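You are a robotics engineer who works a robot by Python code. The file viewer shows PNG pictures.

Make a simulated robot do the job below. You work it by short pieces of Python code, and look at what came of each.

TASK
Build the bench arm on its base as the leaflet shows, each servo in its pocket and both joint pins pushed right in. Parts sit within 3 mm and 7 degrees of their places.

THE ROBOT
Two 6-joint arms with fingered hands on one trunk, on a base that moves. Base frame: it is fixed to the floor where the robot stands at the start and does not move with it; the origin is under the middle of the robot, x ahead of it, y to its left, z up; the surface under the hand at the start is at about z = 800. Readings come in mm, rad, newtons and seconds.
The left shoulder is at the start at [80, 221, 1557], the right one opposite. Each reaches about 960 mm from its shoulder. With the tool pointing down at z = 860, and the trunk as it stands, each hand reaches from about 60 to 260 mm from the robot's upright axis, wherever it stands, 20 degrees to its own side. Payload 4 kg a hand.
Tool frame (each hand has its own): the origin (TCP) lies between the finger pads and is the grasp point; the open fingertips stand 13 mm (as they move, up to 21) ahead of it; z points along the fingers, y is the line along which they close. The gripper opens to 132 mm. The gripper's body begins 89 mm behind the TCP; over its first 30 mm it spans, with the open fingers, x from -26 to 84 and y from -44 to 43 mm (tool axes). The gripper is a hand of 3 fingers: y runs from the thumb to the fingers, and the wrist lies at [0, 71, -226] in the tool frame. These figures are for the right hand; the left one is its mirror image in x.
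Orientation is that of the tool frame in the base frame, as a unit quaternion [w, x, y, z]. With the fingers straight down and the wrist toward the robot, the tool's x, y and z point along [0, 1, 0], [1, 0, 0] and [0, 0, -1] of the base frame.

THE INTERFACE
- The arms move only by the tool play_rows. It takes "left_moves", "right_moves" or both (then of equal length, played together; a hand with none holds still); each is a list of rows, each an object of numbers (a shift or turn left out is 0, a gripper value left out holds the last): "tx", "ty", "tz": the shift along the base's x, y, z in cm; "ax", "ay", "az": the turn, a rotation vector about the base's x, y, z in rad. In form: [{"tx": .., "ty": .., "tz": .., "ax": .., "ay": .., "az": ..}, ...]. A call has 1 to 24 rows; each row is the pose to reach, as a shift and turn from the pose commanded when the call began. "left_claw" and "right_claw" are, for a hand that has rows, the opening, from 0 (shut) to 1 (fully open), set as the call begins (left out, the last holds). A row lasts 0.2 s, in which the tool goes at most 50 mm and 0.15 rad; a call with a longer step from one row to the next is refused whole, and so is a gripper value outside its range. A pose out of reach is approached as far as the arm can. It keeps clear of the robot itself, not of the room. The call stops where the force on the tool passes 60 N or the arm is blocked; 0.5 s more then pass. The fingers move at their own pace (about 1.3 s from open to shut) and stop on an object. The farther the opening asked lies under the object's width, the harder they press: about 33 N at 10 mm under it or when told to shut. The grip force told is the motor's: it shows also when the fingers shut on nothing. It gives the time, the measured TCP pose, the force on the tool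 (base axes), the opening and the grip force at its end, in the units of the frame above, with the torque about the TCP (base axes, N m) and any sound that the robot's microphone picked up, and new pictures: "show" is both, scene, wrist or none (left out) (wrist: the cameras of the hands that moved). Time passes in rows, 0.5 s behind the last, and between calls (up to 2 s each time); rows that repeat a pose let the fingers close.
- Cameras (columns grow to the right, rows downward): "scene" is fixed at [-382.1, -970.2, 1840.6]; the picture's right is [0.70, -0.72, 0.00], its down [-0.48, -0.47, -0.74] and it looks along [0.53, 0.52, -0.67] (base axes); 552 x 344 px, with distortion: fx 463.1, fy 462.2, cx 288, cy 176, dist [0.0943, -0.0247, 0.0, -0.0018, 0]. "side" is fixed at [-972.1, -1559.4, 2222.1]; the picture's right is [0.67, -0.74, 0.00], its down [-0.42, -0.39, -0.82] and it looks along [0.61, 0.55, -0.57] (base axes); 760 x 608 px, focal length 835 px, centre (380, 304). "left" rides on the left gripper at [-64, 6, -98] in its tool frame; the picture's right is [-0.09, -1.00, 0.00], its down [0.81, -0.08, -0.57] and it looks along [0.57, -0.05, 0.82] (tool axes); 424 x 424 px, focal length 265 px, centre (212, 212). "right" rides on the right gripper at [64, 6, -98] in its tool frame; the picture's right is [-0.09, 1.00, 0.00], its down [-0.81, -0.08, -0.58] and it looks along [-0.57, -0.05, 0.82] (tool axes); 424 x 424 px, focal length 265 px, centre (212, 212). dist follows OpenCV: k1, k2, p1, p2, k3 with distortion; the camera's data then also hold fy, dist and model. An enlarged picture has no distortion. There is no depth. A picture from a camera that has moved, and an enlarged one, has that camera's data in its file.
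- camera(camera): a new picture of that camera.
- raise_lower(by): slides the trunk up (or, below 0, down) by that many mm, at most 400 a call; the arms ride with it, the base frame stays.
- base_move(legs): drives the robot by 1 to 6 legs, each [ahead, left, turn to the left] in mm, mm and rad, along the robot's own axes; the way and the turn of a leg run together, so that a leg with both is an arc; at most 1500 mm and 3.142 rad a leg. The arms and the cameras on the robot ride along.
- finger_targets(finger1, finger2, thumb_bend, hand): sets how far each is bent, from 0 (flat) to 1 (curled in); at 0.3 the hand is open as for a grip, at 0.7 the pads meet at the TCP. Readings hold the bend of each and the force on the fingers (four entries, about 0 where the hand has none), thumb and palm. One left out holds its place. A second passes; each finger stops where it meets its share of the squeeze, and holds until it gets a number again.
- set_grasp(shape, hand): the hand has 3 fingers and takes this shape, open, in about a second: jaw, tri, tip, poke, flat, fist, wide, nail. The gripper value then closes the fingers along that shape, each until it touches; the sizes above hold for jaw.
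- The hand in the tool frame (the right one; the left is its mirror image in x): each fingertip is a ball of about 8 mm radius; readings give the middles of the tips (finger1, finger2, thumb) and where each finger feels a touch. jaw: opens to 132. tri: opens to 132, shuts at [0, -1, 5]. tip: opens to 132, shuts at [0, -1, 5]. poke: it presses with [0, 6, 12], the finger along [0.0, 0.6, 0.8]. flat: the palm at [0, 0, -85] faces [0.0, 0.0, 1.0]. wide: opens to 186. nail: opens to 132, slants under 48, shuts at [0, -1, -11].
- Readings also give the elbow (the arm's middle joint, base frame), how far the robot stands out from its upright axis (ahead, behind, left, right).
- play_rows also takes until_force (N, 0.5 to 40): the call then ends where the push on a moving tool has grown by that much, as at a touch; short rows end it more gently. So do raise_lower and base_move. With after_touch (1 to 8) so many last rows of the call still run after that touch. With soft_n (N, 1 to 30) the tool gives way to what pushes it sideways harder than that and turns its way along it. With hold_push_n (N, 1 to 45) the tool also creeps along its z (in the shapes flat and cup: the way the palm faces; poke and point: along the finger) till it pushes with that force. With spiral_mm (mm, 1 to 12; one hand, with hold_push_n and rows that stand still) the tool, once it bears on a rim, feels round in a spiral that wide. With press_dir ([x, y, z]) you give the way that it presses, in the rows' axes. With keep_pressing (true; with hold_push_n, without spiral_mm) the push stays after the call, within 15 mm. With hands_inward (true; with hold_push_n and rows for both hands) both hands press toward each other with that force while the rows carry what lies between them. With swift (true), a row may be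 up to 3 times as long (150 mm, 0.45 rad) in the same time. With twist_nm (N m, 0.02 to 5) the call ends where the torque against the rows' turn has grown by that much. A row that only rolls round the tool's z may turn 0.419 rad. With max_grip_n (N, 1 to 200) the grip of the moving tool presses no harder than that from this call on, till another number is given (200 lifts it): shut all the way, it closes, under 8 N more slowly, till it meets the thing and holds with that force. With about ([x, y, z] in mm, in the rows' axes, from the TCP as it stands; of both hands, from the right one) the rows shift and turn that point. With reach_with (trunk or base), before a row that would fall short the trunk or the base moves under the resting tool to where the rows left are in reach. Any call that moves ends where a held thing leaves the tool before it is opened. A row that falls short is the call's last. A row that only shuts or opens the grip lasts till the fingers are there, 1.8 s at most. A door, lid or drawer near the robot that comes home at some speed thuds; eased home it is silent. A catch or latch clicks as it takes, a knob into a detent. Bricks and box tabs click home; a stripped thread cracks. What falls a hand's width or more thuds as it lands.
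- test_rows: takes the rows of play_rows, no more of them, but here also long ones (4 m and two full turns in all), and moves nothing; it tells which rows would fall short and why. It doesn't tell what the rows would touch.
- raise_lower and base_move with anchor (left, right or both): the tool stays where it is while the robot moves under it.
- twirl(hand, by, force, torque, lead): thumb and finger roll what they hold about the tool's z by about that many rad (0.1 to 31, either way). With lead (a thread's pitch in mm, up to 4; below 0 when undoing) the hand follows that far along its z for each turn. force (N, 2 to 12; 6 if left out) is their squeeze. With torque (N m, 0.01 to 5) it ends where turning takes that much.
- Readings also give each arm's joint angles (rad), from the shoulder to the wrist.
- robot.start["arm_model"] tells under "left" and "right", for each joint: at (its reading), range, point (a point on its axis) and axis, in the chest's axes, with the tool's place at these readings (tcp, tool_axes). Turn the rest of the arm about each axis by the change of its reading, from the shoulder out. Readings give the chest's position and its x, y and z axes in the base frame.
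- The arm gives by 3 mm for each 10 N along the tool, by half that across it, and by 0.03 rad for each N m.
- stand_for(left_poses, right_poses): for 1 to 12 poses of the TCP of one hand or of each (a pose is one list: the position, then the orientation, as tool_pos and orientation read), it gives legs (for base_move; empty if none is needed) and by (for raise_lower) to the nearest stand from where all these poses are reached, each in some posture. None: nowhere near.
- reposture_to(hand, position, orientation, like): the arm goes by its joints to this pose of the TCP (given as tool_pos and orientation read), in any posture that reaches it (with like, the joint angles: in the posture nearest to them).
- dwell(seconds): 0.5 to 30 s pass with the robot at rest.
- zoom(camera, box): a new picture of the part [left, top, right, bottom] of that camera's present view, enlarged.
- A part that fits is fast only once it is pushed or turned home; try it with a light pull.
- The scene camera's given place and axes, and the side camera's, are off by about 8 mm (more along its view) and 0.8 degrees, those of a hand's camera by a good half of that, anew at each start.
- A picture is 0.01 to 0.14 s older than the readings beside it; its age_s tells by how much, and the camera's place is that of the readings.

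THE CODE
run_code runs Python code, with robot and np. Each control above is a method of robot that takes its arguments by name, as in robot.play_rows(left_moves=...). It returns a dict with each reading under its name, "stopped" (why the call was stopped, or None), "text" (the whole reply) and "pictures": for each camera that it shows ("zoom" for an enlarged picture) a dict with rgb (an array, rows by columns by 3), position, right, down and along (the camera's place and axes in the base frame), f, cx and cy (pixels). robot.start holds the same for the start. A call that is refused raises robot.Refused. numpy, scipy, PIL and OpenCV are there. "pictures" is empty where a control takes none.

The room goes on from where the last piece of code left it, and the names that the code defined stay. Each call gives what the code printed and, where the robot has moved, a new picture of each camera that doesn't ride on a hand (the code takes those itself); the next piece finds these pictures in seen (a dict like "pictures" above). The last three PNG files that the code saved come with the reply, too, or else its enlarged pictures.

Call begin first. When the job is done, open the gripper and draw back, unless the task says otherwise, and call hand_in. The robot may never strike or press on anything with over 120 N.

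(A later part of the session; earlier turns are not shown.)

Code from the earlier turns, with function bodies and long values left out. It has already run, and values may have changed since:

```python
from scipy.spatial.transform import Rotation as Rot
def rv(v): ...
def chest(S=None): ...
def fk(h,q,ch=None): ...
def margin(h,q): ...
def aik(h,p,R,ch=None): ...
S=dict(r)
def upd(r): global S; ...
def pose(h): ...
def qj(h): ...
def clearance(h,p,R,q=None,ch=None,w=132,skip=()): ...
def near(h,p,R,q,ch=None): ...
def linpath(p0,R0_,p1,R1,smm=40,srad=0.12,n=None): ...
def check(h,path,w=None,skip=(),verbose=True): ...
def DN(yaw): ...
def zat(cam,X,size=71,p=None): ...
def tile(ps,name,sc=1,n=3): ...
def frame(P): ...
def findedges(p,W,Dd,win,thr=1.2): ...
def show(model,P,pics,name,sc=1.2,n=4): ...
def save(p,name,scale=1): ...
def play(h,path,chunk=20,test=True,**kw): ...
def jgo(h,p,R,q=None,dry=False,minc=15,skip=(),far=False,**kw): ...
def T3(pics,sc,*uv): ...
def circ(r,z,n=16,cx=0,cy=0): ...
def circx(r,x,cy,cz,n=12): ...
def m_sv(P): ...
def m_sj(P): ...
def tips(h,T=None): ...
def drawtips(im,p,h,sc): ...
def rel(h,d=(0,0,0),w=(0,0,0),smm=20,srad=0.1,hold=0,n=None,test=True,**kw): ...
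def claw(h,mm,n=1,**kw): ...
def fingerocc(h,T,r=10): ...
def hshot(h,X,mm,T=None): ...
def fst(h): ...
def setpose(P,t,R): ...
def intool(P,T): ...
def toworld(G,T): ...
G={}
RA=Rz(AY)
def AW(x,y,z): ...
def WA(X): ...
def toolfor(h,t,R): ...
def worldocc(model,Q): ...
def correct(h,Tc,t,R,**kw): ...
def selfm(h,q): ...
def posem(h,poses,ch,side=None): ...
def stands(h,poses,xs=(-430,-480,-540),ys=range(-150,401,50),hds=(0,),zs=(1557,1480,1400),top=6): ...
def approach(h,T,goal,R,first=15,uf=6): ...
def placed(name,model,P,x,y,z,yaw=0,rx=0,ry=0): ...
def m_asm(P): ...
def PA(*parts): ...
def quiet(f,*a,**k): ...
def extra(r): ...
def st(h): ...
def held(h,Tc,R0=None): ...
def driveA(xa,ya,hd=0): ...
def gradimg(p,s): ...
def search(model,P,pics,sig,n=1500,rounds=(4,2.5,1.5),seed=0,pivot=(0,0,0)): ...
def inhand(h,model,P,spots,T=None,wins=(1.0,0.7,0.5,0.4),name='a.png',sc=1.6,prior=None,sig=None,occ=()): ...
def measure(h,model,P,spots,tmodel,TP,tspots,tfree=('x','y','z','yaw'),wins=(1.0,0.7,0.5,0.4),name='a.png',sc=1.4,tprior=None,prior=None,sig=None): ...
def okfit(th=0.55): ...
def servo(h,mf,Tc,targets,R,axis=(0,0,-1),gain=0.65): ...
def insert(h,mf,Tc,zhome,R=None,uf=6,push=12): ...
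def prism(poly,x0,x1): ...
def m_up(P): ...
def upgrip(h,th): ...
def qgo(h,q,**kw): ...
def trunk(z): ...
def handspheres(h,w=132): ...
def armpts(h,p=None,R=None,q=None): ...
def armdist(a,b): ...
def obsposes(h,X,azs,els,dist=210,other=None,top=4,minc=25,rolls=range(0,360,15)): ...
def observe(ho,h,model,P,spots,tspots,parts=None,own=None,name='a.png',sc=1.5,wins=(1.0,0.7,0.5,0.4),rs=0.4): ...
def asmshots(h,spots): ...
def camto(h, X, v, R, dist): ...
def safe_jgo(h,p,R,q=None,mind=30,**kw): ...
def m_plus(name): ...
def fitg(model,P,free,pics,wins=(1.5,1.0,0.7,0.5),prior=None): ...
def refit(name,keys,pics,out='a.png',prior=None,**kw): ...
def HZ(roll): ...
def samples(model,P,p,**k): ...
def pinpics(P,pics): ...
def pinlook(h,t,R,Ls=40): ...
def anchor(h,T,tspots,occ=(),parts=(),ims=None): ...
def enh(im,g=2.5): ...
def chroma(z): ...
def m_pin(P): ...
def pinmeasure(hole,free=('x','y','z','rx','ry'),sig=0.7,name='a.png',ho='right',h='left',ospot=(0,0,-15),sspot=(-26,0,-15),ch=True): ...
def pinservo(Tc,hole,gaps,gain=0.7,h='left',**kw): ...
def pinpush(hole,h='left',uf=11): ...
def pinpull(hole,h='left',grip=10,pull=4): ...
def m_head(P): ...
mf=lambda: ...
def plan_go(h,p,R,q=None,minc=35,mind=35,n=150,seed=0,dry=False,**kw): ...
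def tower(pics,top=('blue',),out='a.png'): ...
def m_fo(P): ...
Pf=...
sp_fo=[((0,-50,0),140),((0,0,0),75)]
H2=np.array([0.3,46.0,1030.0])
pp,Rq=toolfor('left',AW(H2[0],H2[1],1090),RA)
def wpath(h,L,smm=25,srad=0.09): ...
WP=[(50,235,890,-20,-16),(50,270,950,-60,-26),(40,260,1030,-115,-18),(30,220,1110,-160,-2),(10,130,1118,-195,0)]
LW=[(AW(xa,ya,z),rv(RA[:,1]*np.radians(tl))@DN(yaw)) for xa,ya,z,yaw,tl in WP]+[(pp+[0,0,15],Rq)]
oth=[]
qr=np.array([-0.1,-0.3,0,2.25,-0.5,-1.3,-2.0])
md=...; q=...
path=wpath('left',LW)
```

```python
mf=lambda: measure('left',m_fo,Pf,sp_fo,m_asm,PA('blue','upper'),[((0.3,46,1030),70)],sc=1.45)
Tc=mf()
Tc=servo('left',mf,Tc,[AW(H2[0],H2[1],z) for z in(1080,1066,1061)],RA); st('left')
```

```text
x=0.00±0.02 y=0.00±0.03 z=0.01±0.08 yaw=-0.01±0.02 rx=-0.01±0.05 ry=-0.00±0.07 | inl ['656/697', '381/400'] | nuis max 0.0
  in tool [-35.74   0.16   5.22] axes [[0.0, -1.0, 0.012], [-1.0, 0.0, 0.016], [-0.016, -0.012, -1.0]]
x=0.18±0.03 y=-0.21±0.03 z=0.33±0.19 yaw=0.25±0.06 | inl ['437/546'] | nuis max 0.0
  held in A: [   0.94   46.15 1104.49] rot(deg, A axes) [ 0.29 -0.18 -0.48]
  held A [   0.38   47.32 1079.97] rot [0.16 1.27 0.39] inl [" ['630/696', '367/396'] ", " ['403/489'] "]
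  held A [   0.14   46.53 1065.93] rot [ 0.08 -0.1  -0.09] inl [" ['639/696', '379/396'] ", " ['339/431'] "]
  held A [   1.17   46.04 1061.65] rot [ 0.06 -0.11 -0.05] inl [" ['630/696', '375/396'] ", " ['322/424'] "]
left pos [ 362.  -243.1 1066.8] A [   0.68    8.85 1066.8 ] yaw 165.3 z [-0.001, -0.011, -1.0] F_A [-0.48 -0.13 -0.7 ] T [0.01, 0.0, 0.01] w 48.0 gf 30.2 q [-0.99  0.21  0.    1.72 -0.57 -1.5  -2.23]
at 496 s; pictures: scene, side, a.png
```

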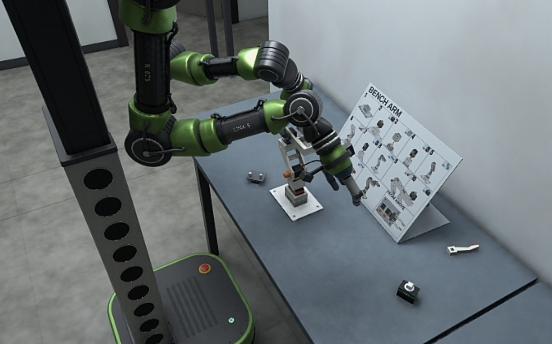

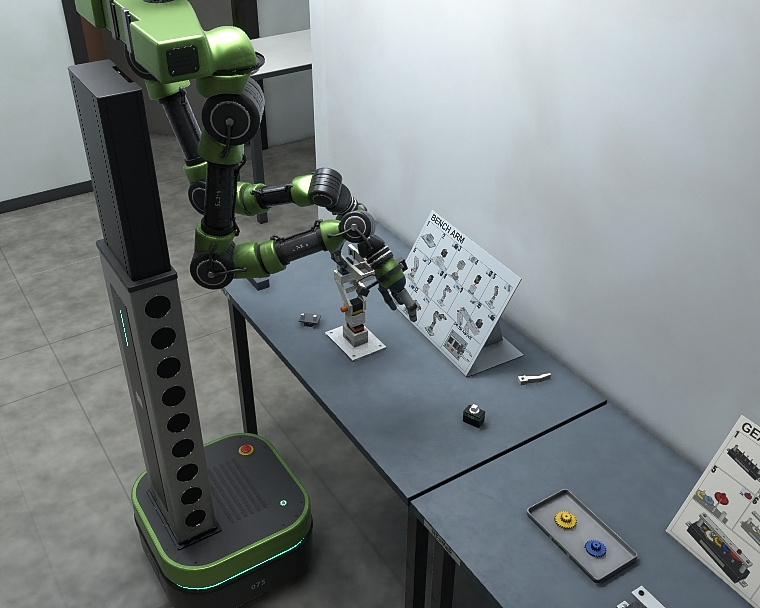

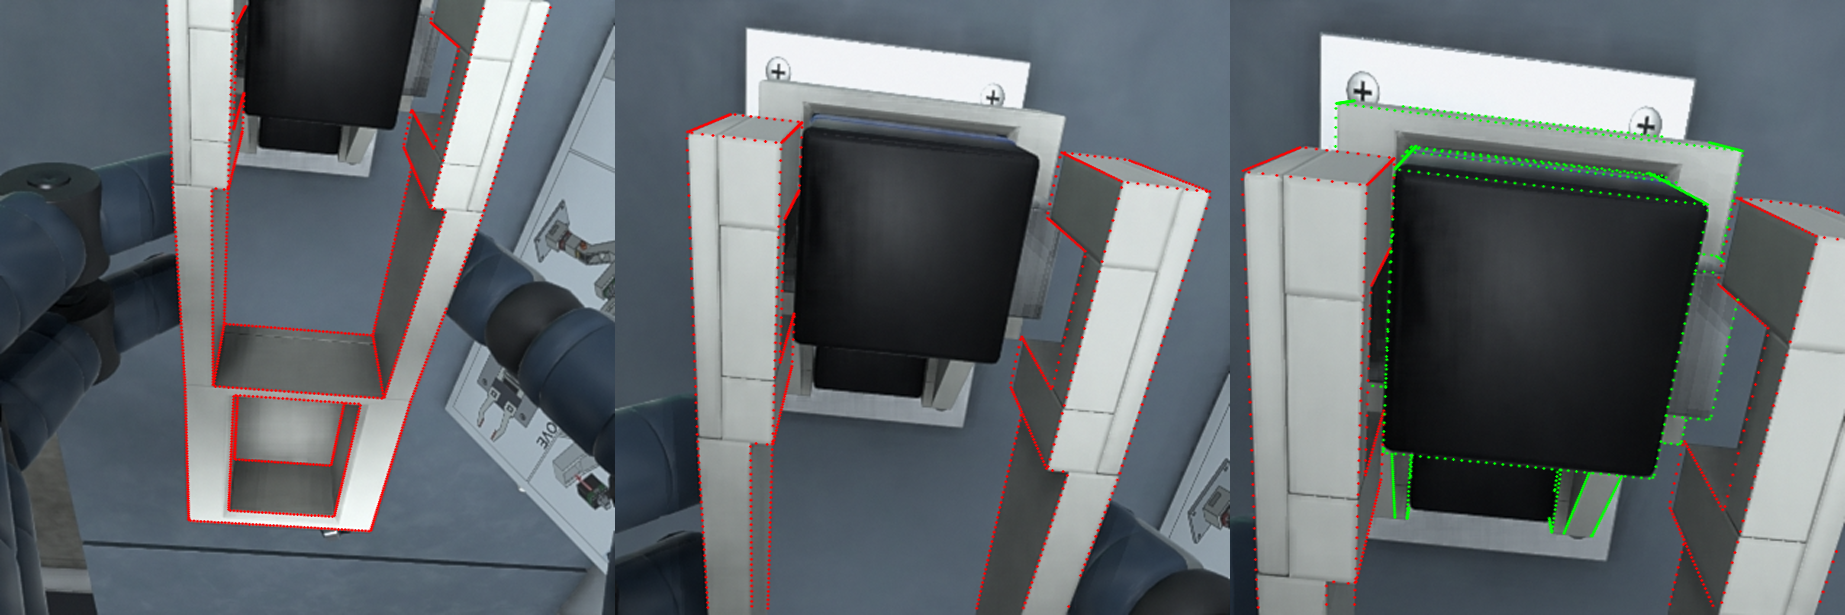

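```python
Tc=servo('left',mf,Tc,[AW(H2[0],H2[1],z) for z in(1059,)],RA)
t,R=toworld(G['left'],Tc)
if np.linalg.norm((WA(t)-H2)[:2])>0.45: Tc=servo('left',mf,Tc,[AW(H2[0],H2[1],z) for z in(1058,)],RA)
rel('left',[0,0,-10],smm=1.5,until_force=4); st('left'); Tc=quiet(mf); held('left',Tc)
```

```text
held A [   0.18   46.6  1059.43] rot [-0.39  0.23 -0.02] inl [" ['644/696', '377/396'] ", " ['343/403'] "]
  held A [  -0.12   46.22 1058.24] rot [ 0.15  0.04 -0.03] inl [" ['640/696', '375/396'] ", " ['326/411'] "]
left pos [ 359.5 -242.  1052.1] A [  -2.01    9.27 1052.1 ] yaw 165.2 z [-0.002, -0.007, -1.0] F_A [ 0.03 -0.1   0.4 ] T [0.03, -0.01, 0.0] w 48.0 gf 29.8 q [-0.99  0.2   0.    1.7  -0.57 -1.48 -2.21]
  held A [   0.13   45.96 1048.32] rot [ 0.8   0.07 -0.38] inl [" ['603/678', '352/376'] ", " ['286/377'] "]
at 499 s; pictures: scene, side, a.png
```

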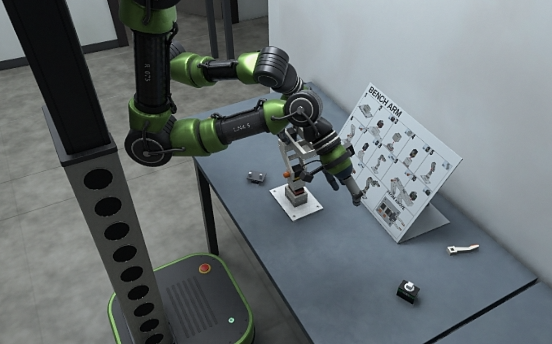

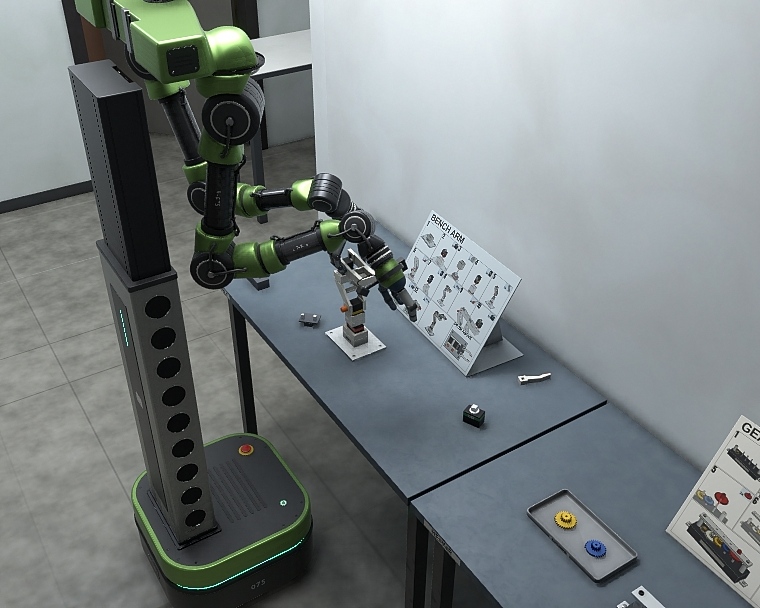

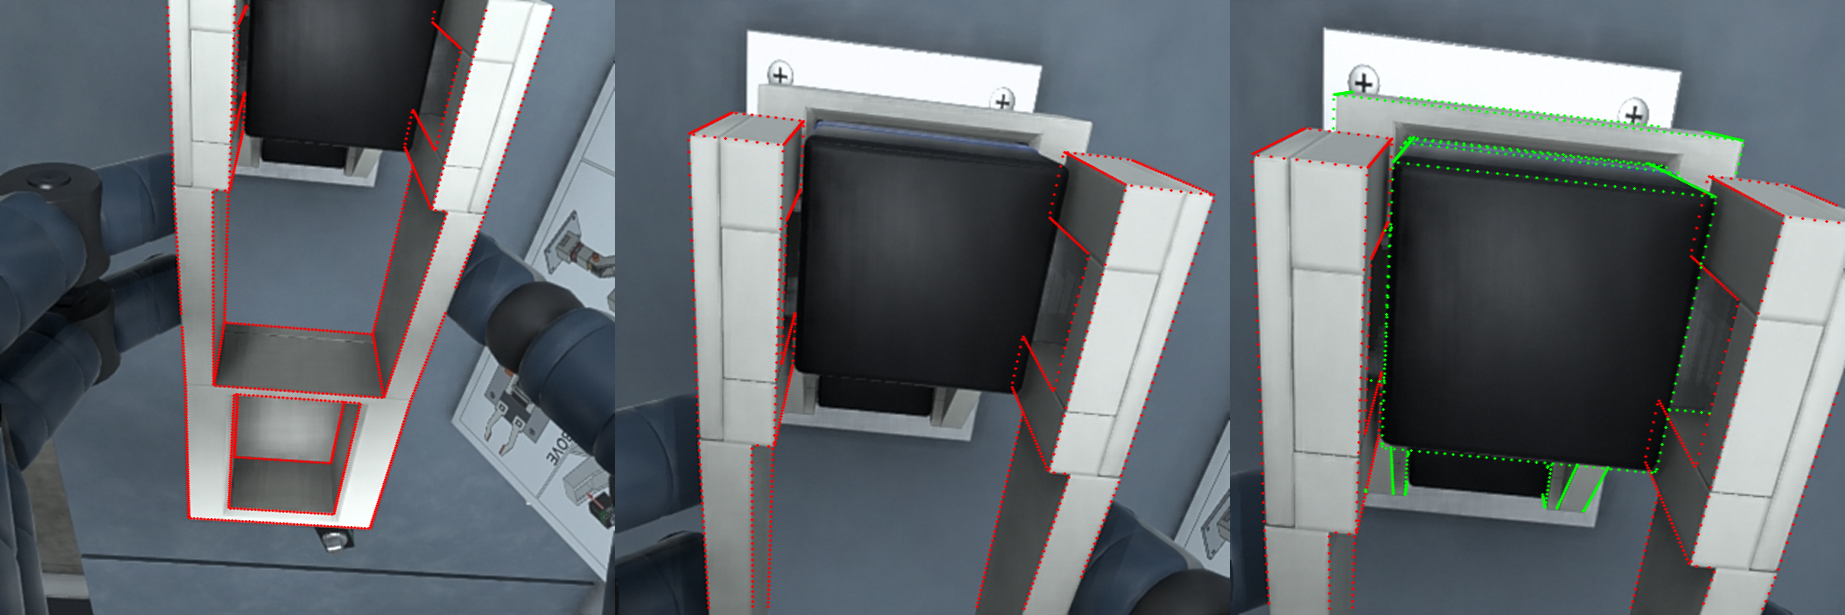

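```python
def turnabout(h,Tc,R,g=0.7,d=(0,0,0),**kw):
    t,Rn=toworld(G[h],Tc); w=Rot.from_matrix(R@Rn.T).as_rotvec()*g; dd=t+rv(w)@(Tc[0]-t)-Tc[0]+np.array(d,float)
    return rel(h,dd,w,**kw)
turnabout('left',Tc,RA,0.6,d=[0,0,-8],smm=1.5,until_force=4); st('left'); Tc=quiet(mf); held('left',Tc)
if not S['stopped']:
    rel('left',[0,0,-13],smm=1.2,until_force=4); st('left'); Tc=quiet(mf); held('left',Tc)
```

```text
>> stopped in row 6 (left hand): the force on the tool changed by as much as was asked; the commanded pose now lies on the row's line, as far along as the tool got
STOPPED stopped in row 6 (left hand): the force on the tool changed by as much as was asked; the commanded pose now lies on the row's line, as far along as the tool got
left pos [ 360.6 -242.5 1049.8] A [  -0.82    9.07 1049.8 ] yaw 165.6 z [-0.002, -0.02, -1.0] F_A [-0.11  0.8   1.7 ] T [0.07, -0.03, -0.1] w 48.0 gf 30.1 q [-0.99  0.19  0.    1.69 -0.57 -1.46 -2.2 ]
  held A [   0.29   45.93 1046.03] rot [ 1.42  0.   -0.41] inl [" ['603/675', '358/370'] ", " ['288/359'] "]
at 501 s; pictures: scene, side, a.png
```

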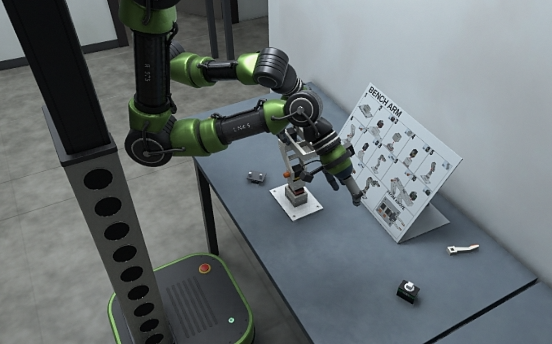

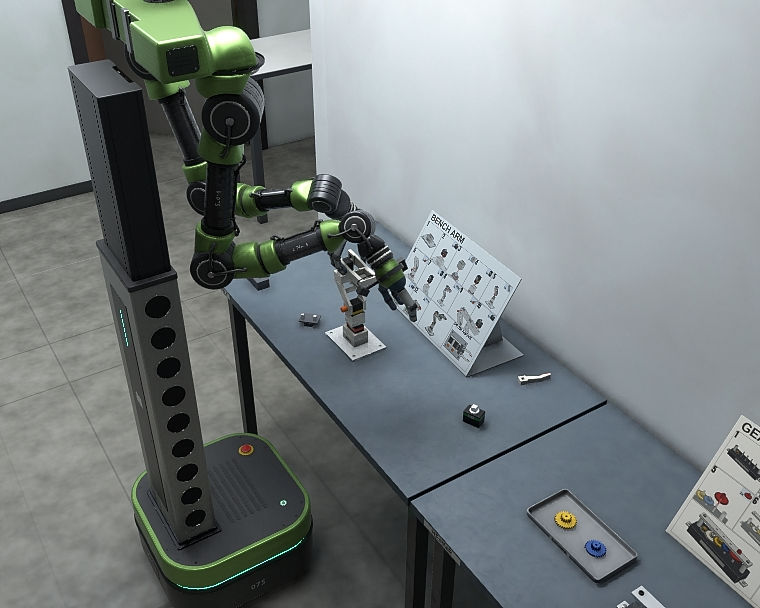

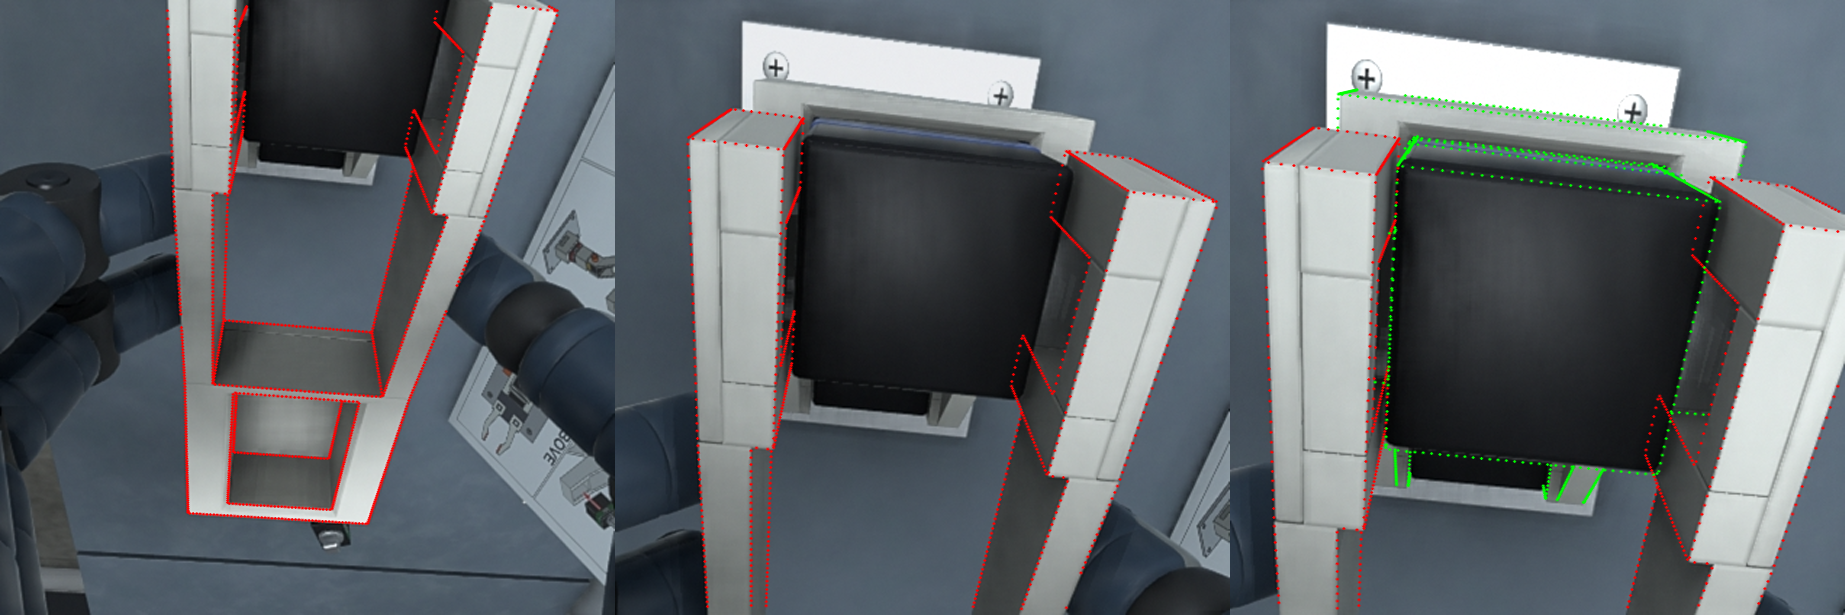

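```python
def meanft(h,s=1.0):
    r=upd(robot.dwell(seconds=s)); F=np.array(r[h+'_mean force'])@RA; Tq=np.array(r[h+'_wrist_torque'])@RA; print('  meanF_A',F,'T_A',Tq.round(3).tolist()); return F,Tq
meanft('left')
t,Rn=toworld(G['left'],Tc); w=RA@np.radians([0,0,-0.4]); rel('left',t+rv(w)@(Tc[0]-t)-Tc[0]+[0,0,1],w,hold=2); st('left'); meanft('left'); Tc=quiet(mf); held('left',Tc); print(G['left'])
zz=[zat('side',AW(0,20,1030),130),zat('scene',AW(0,20,1030),95)]; tile(zz,'b.png',1.2)
```

```text
meanF_A [-0.13 -0.3   1.78] T_A [0.049, -0.028, -0.09]
left pos [ 360.3 -242.3 1050.6] A [  -1.16    9.19 1050.6 ] yaw 165.5 z [-0.002, -0.017, -1.0] F_A [0.75 0.3  1.1 ] T [0.04, -0.01, -0.08] w 48.0 gf 30.0 q [-0.99  0.19  0.    1.7  -0.57 -1.46 -2.2 ]
  meanF_A [ 0.58 -0.4   0.47] T_A [0.086, -0.05, -0.07]
  held A [   0.22   46.09 1046.15] rot [ 0.86 -0.04 -0.38] inl [" ['604/670', '358/373'] ", " ['266/362'] "]
(array([-35.7 ,  -0.97,   4.43]), array([[ 0.01, -1.  ,  0.03],
       [-1.  , -0.01, -0.  ],
       [ 0.  , -0.03, -1.  ]]))
at 504 s; pictures: scene, side, a.png, b.png
```

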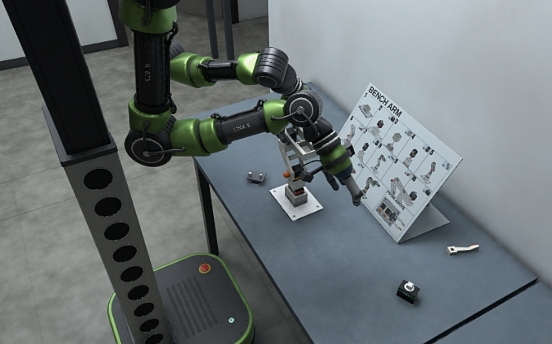

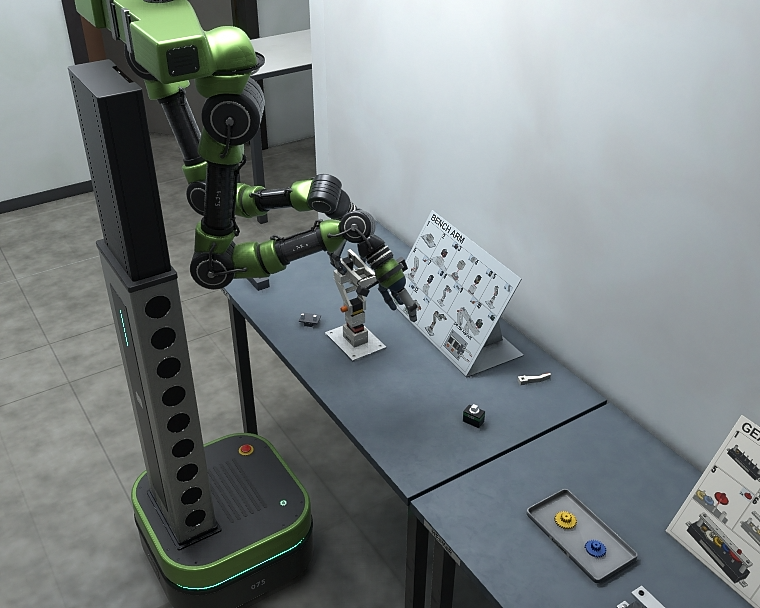

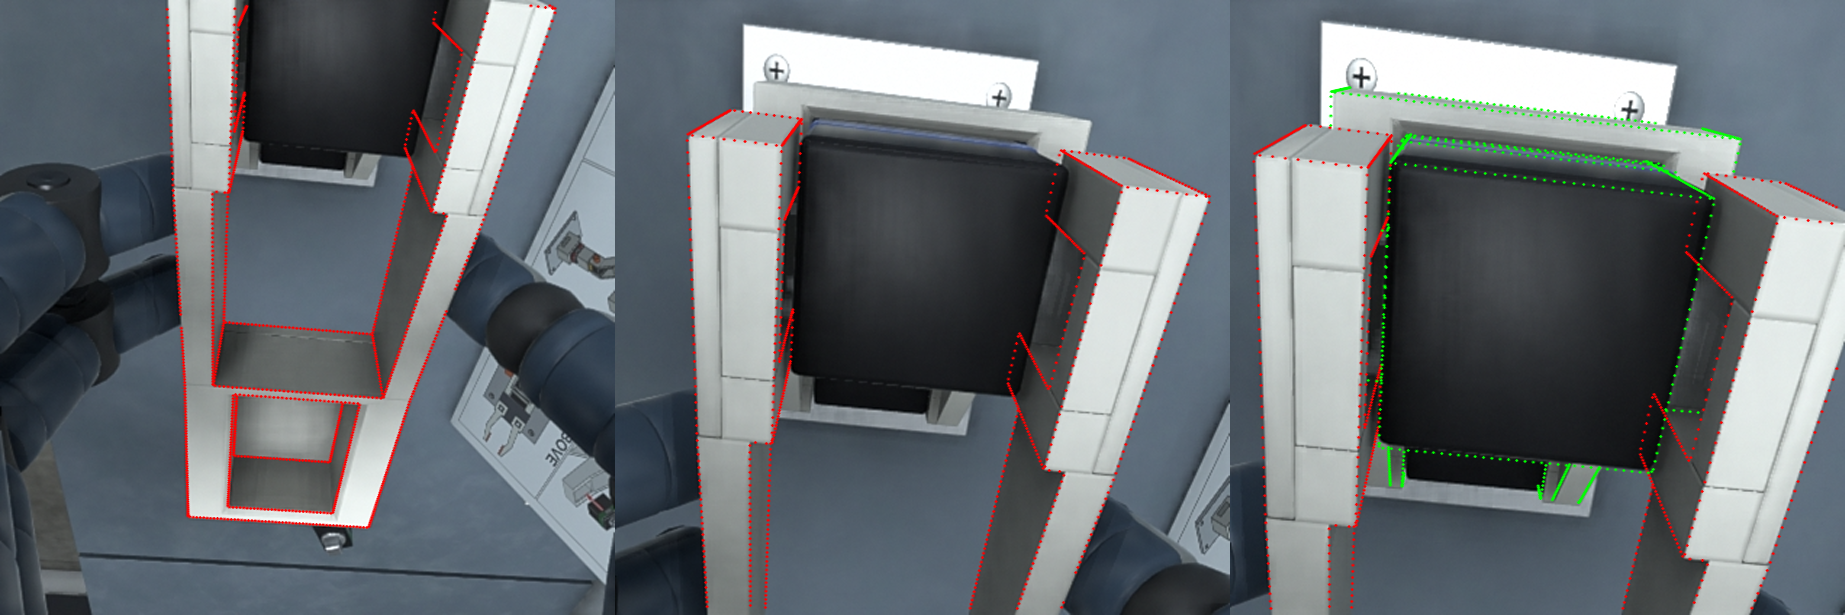

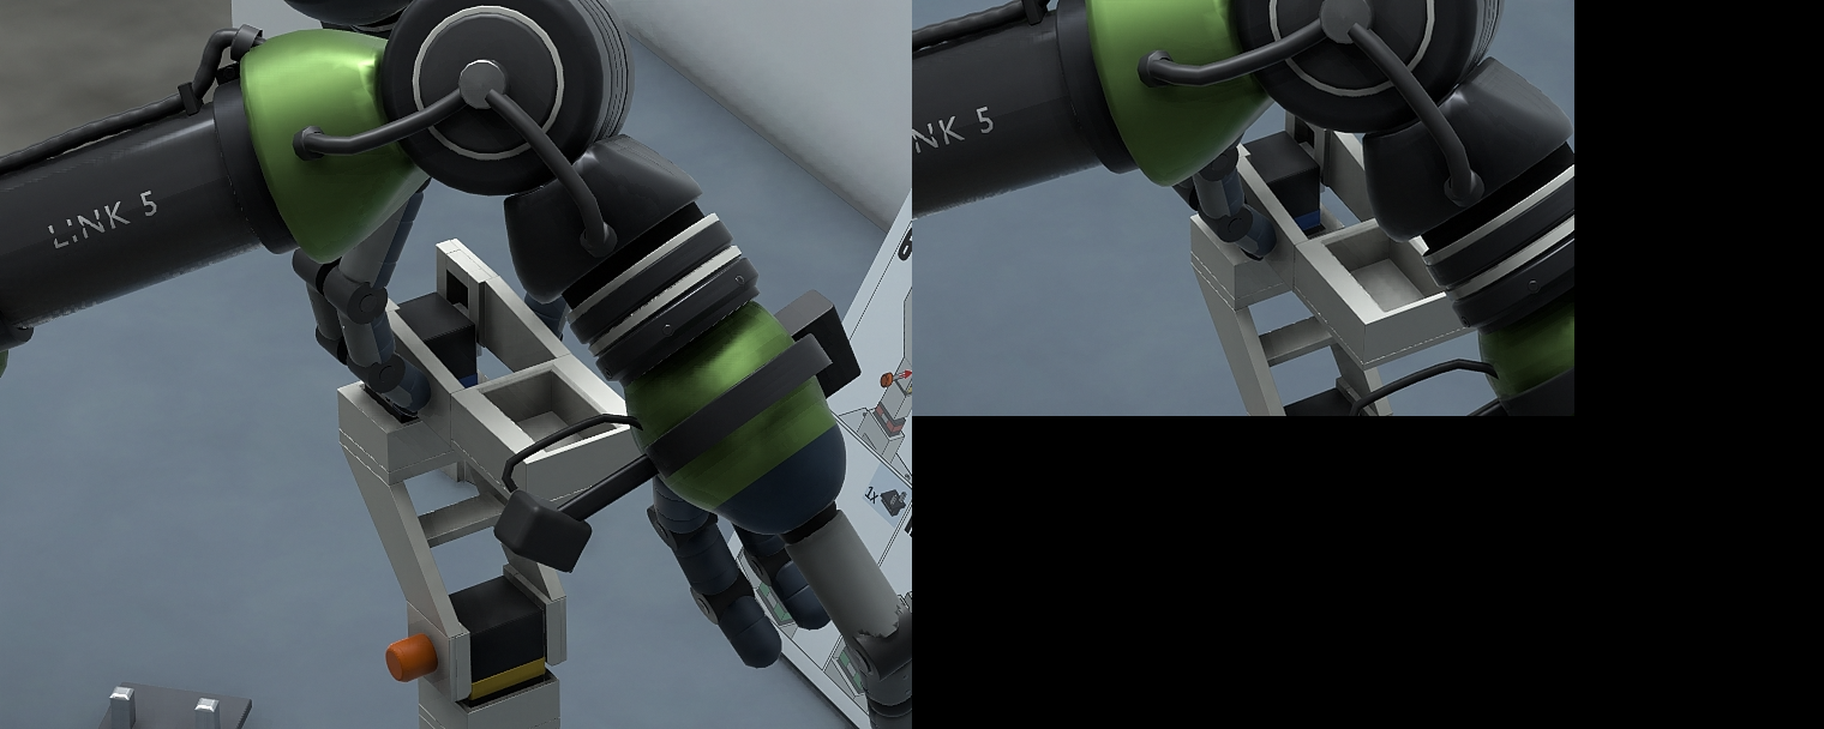

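```python
t,Rn=toworld(G['left'],Tc); w=RA@np.radians([-0.5,-0.5,-0.45]); rel('left',t+rv(w)@(Tc[0]-t)-Tc[0]+RA@[0.7,0,0.5],w,hold=2); st('left'); meanft('left'); Tc=quiet(mf); held('left',Tc); print(G['left'][0],G['left'][1].round(3).tolist())
rel('left',[0,0,-4],smm=1,until_force=4); st('left'); meanft('left'); Tc=quiet(mf); held('left',Tc); print(G['left'][0],G['left'][1].round(3).tolist())
```

```text
left pos [ 361.2 -241.9 1050.9] A [  -0.4     9.81 1050.9 ] yaw 164.8 z [0.001, -0.027, -1.0] F_A [-0.08 -0.85 -0.4 ] T [0.02, 0.01, 0.04] w 48.0 gf 30.4 q [-0.99  0.18  0.    1.71 -0.56 -1.45 -2.2 ]
  meanF_A [ 0.07 -0.   -0.57] T_A [0.017, 0.015, 0.0]
  held A [   0.38   46.26 1045.24] rot [-0.55 -0.47 -0.62] inl [" ['613/674', '355/375'] ", " ['296/354'] "]
[-35.72  -0.72   5.07] [[0.001, -1.0, 0.016], [-1.0, -0.001, -0.001], [0.001, -0.016, -1.0]]
left pos [ 361.3 -242.6 1048. ] A [  -0.12    9.15 1048.  ] yaw 164.8 z [0.002, -0.029, -1.0] F_A [-0.84 -0.33 -0.7 ] T [0.01, 0.0, 0.02] w 48.0 gf 29.8 q [-0.99  0.18  0.    1.7  -0.56 -1.44 -2.2 ]
  meanF_A [-0.23 -0.07 -0.22] T_A [0.017, 0.015, 0.02]
  held A [   0.52   46.3  1042.75] rot [-0.56 -0.47 -0.55] inl [" ['582/660', '332/355'] ", " ['279/349'] "]
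[-35.72  -0.72   5.07] [[0.001, -1.0, 0.016], [-1.0, -0.001, -0.001], [0.001, -0.016, -1.0]]
at 508 s; pictures: scene, side, a.png
```

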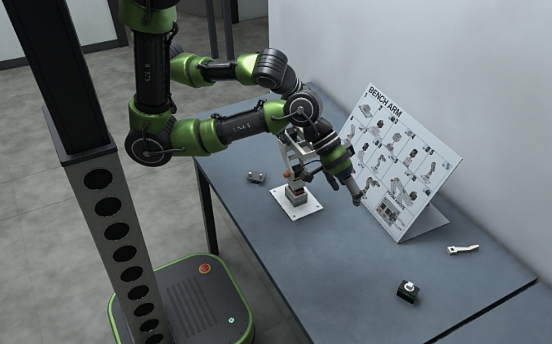

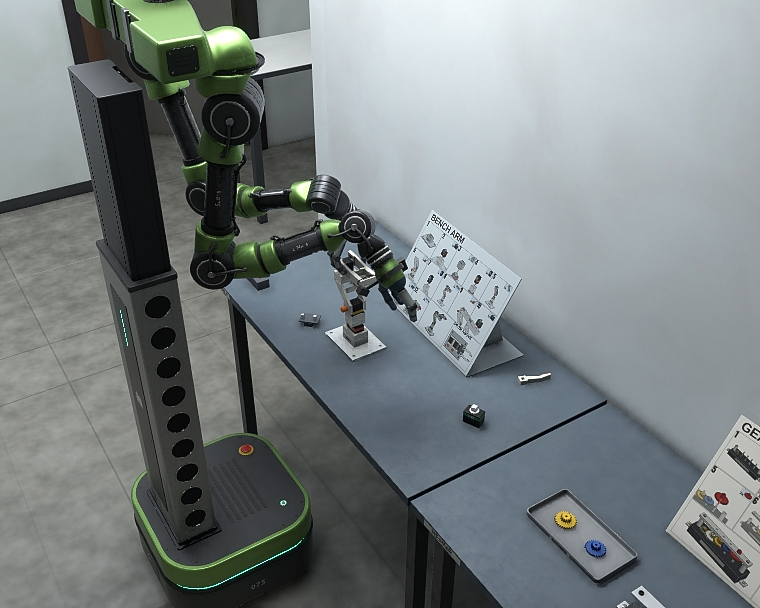

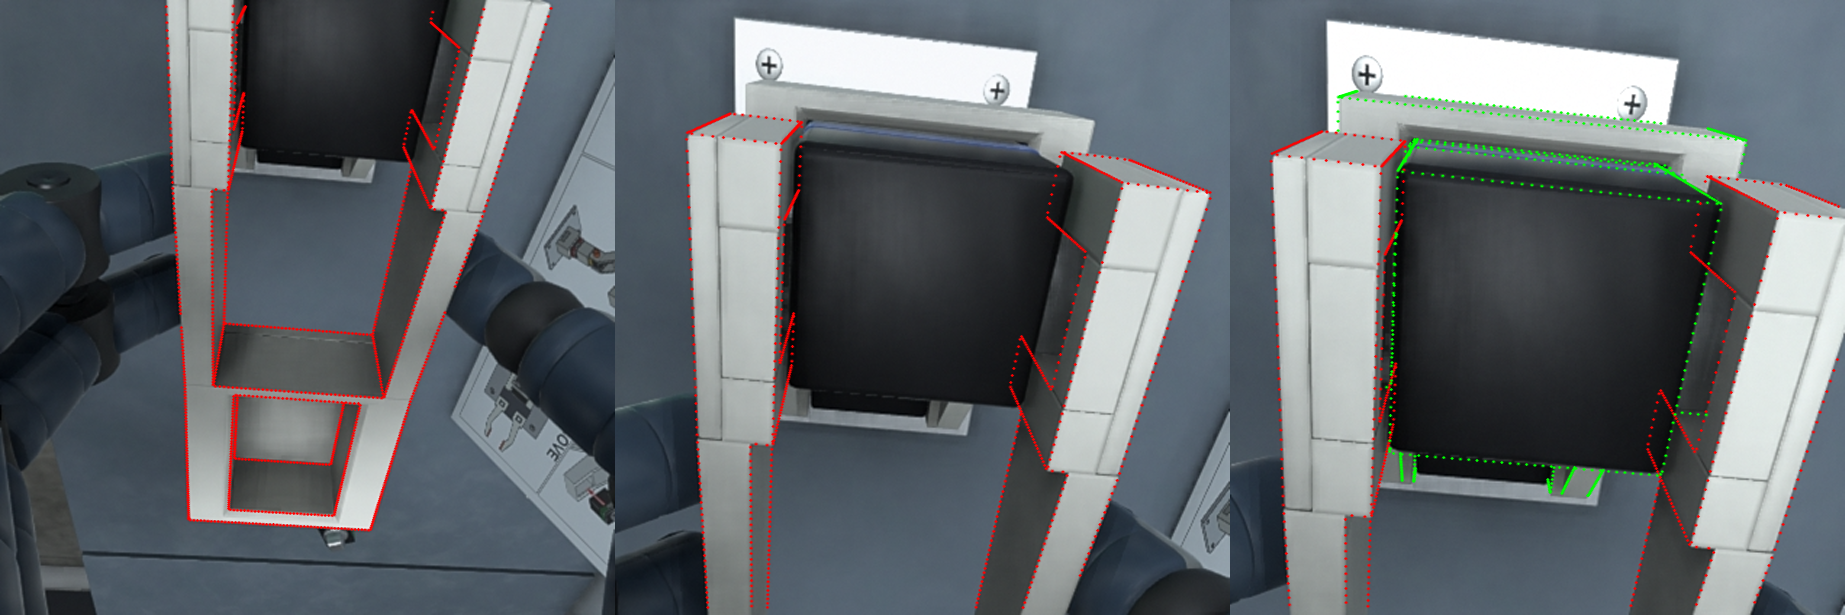

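```python
rel('left',[0,0,-7],smm=1,until_force=4); st('left'); meanft('left'); Tc=quiet(mf); held('left',Tc)
if not S['stopped']:
    rel('left',[0,0,-9],smm=1,until_force=4); st('left'); meanft('left'); Tc=quiet(mf); held('left',Tc); print(G['left'][0],G['left'][1].round(3).tolist())
```

```text
>> stopped in row 7 (left hand): the force on the tool changed by as much as was asked; the commanded pose now lies on the row's line, as far along as the tool got
STOPPED stopped in row 7 (left hand): the force on the tool changed by as much as was asked; the commanded pose now lies on the row's line, as far along as the tool got
left pos [ 361.2 -242.2 1045.3] A [  -0.32    9.52 1045.3 ] yaw 164.9 z [0.001, -0.027, -1.0] F_A [-0.58 -0.15  1.2 ] T [0.04, 0.02, 0.0] w 48.0 gf 30.5 q [-0.99  0.18  0.    1.69 -0.57 -1.44 -2.2 ]
  meanF_A [-0.4  -0.26  1.54] T_A [0.034, -0.012, 0.02]
  held A [   0.31   46.18 1040.43] rot [-0.03 -0.41 -0.48] inl [" ['585/653', '327/351'] ", " ['272/340'] "]
   >> stopped in row 5 (left hand): the force on the tool changed by as much as was asked; the commanded pose now lies on the row's line, as far along as the tool got
STOPPED stopped in row 5 (left hand): the force on the tool changed by as much as was asked; the commanded pose now lies on the row's line, as far along as the tool got
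left pos [ 361.6 -241.3 1045.5] A [  -0.16   10.49 1045.5 ] yaw 164.9 z [0.002, -0.026, -1.0] F_A [0.  0.  1.1] T [0.03, -0.03, -0.02] w 48.0 gf 29.6 q [-0.99  0.18  0.    1.69 -0.57 -1.44 -2.19]
  meanF_A [-0.23 -0.01  1.36] T_A [0.061, 0.006, 0.05]
  held A [   0.3    46.07 1040.21] rot [ 0.25 -0.44 -0.47] inl [" ['581/656', '333/357'] ", " ['288/340'] "]
[-35.72  -0.7    4.5 ] [[0.0, -1.0, 0.028], [-1.0, -0.0, -0.001], [0.001, -0.028, -1.0]]
at 513 s; pictures: scene, side, a.png
```

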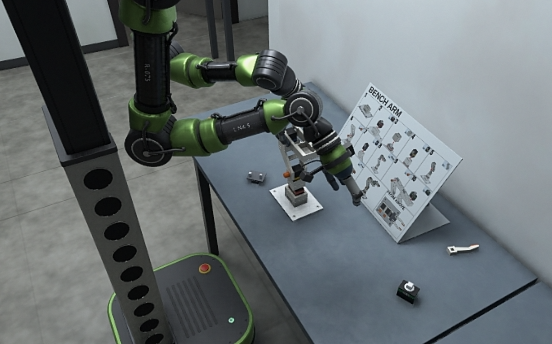

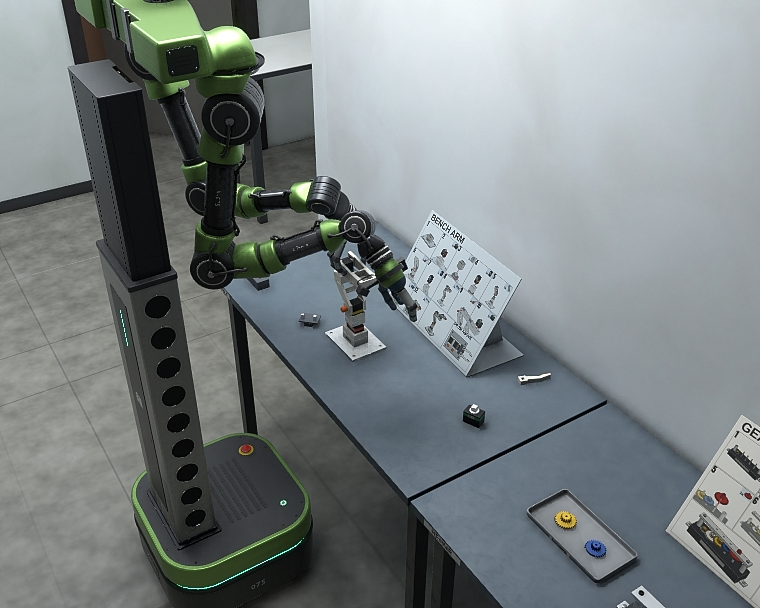

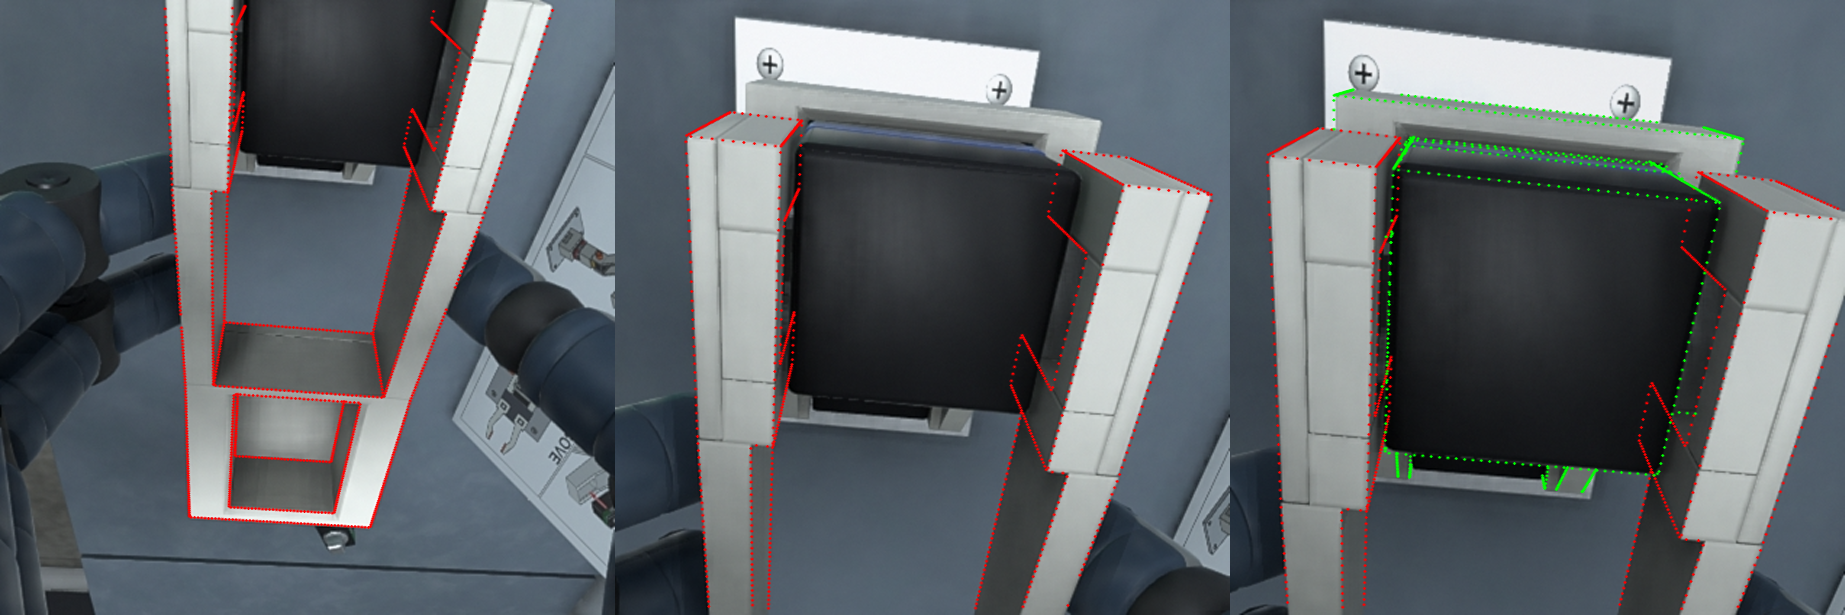

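```python
t,Rn=toworld(G['left'],Tc); w=RA@np.radians([-0.8,0,0.1]); rel('left',t+rv(w)@(Tc[0]-t)-Tc[0]+RA@[-0.1,0,0.3],w,hold=2); st('left'); meanft('left'); Tc=quiet(mf); held('left',Tc); print(G['left'][0],G['left'][1].round(3).tolist())
rel('left',[0,0,-6],smm=1,until_force=4); st('left'); meanft('left'); Tc=quiet(mf); held('left',Tc); print(G['left'][0],G['left'][1].round(3).tolist())
```

```text
left pos [ 361.1 -242.1 1045.2] A [  -0.44    9.59 1045.2 ] yaw 164.8 z [0.002, -0.042, -0.999] F_A [ 0.15 -0.17  0.1 ] T [0.02, -0.02, 0.0] w 48.0 gf 29.8 q [-0.99  0.17  0.    1.7  -0.56 -1.43 -2.19]
  meanF_A [-0.27  0.04 -0.4 ] T_A [0.026, 0.017, 0.03]
  held A [   0.29   46.21 1038.94] rot [-1.09 -0.75 -0.44] inl [" ['582/650', '330/351'] ", " ['265/326'] "]
[-35.73  -0.72   4.87] [[0.001, -1.0, 0.022], [-1.0, -0.001, -0.001], [0.001, -0.022, -1.0]]
left pos [ 359.6 -240.3 1040.2] A [  -2.35   10.94 1040.2 ] yaw 164.9 z [0.004, -0.045, -0.999] F_A [-0.29 -0.08 -1.3 ] T [0.07, 0.04, 0.02] w 48.0 gf 29.6 q [-0.99  0.17  0.    1.69 -0.56 -1.41 -2.18]
  meanF_A [-0.14  0.19 -0.52] T_A [0.007, 0.012, 0.04]
  held A [   0.32   46.12 1034.19] rot [-0.96 -0.75 -0.42] inl [" ['565/630', '306/327'] ", " ['267/301'] "]
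[-35.72  -0.72   4.78] [[0.0, -1.0, 0.025], [-1.0, -0.0, -0.001], [0.001, -0.025, -1.0]]
at 518 s; pictures: scene, side, a.png
```

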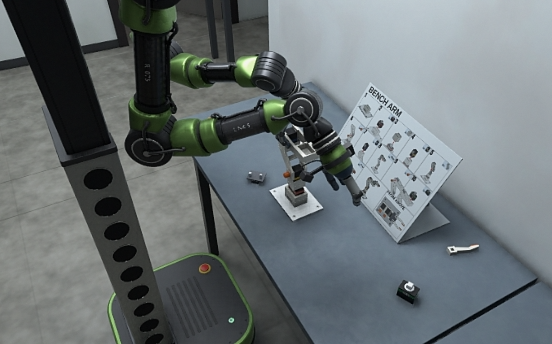

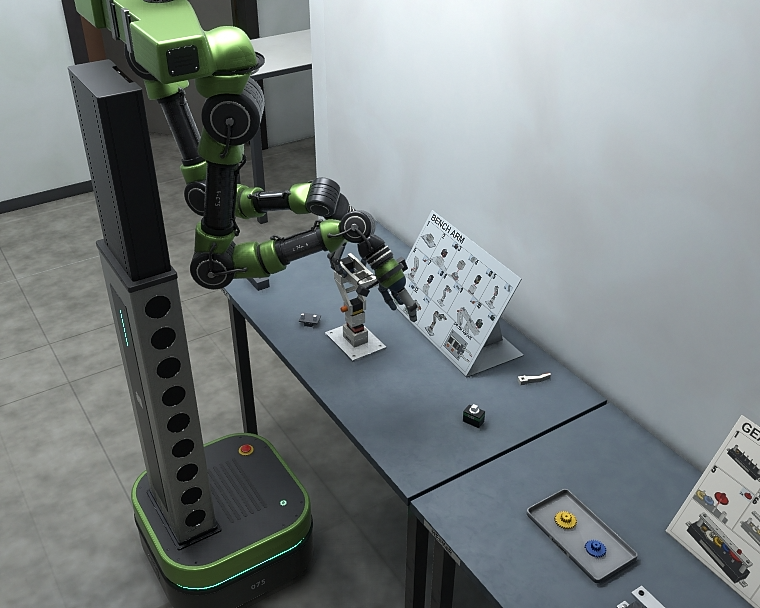

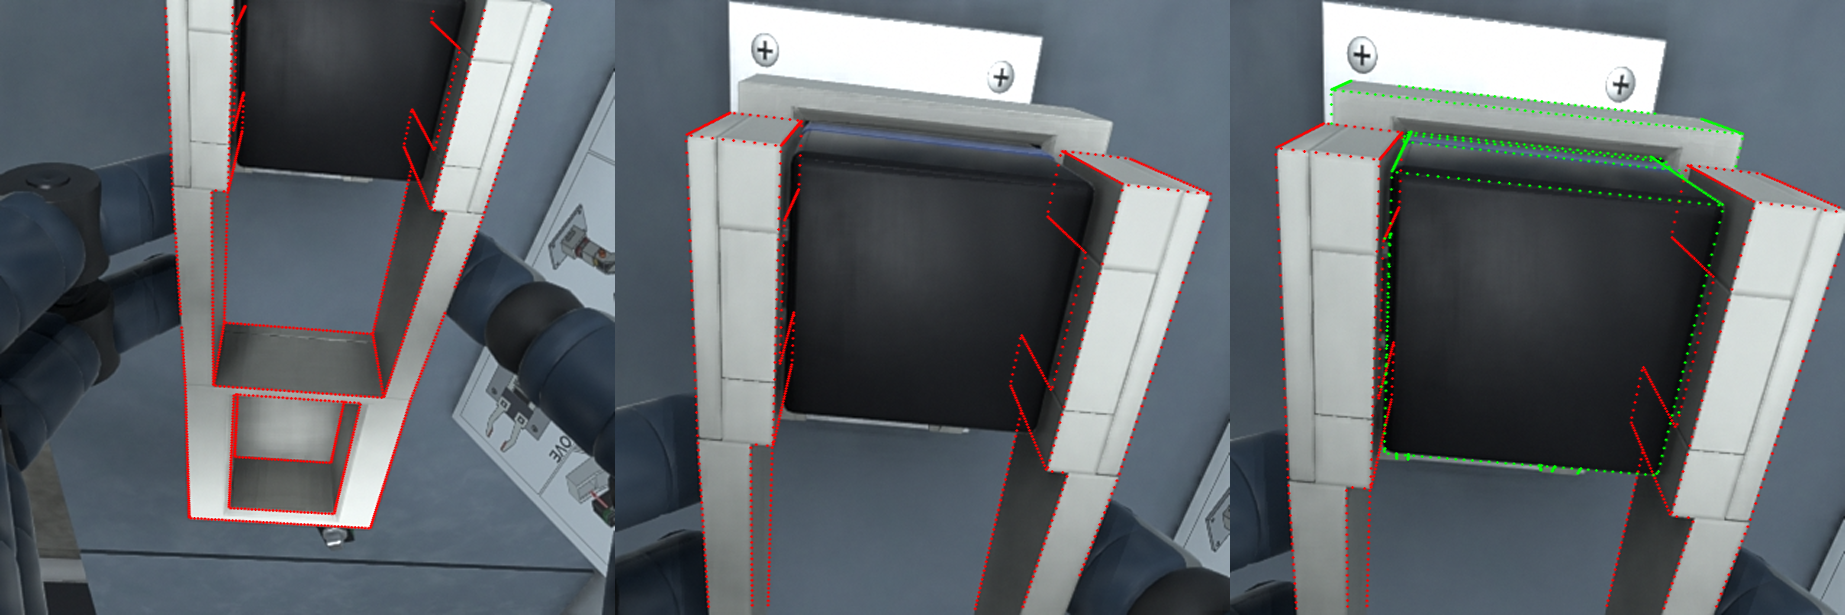

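```python
rel('left',[0,0,-8],smm=1,until_force=4); st('left'); meanft('left'); Tc=quiet(mf); held('left',Tc); print(G['left'][0],G['left'][1].round(3).tolist())
```

```text
>> stopped in row 8 (left hand): the force on the tool changed by as much as was asked; the commanded pose now lies on the row's line, as far along as the tool got
STOPPED stopped in row 8 (left hand): the force on the tool changed by as much as was asked; the commanded pose now lies on the row's line, as far along as the tool got
left pos [ 361.3 -242.9 1035.3] A [  -0.04    8.86 1035.3 ] yaw 164.9 z [0.002, -0.042, -0.999] F_A [-1.01 -0.48  1.  ] T [0.05, 0.02, 0.04] w 48.0 gf 29.9 q [-0.99  0.17  0.    1.68 -0.56 -1.4  -2.17]
  meanF_A [-0.08 -0.61  0.49] T_A [0.012, 0.034, 0.03]
  held A [   0.5    46.3  1029.98] rot [-0.88 -0.64 -0.41] inl [" ['541/594', '277/292'] ", " ['190/289'] "]
[-35.69  -0.73   4.71] [[0.001, -1.0, 0.026], [-1.0, -0.001, -0.002], [0.002, -0.026, -1.0]]
at 521 s; pictures: scene, side, a.png
```

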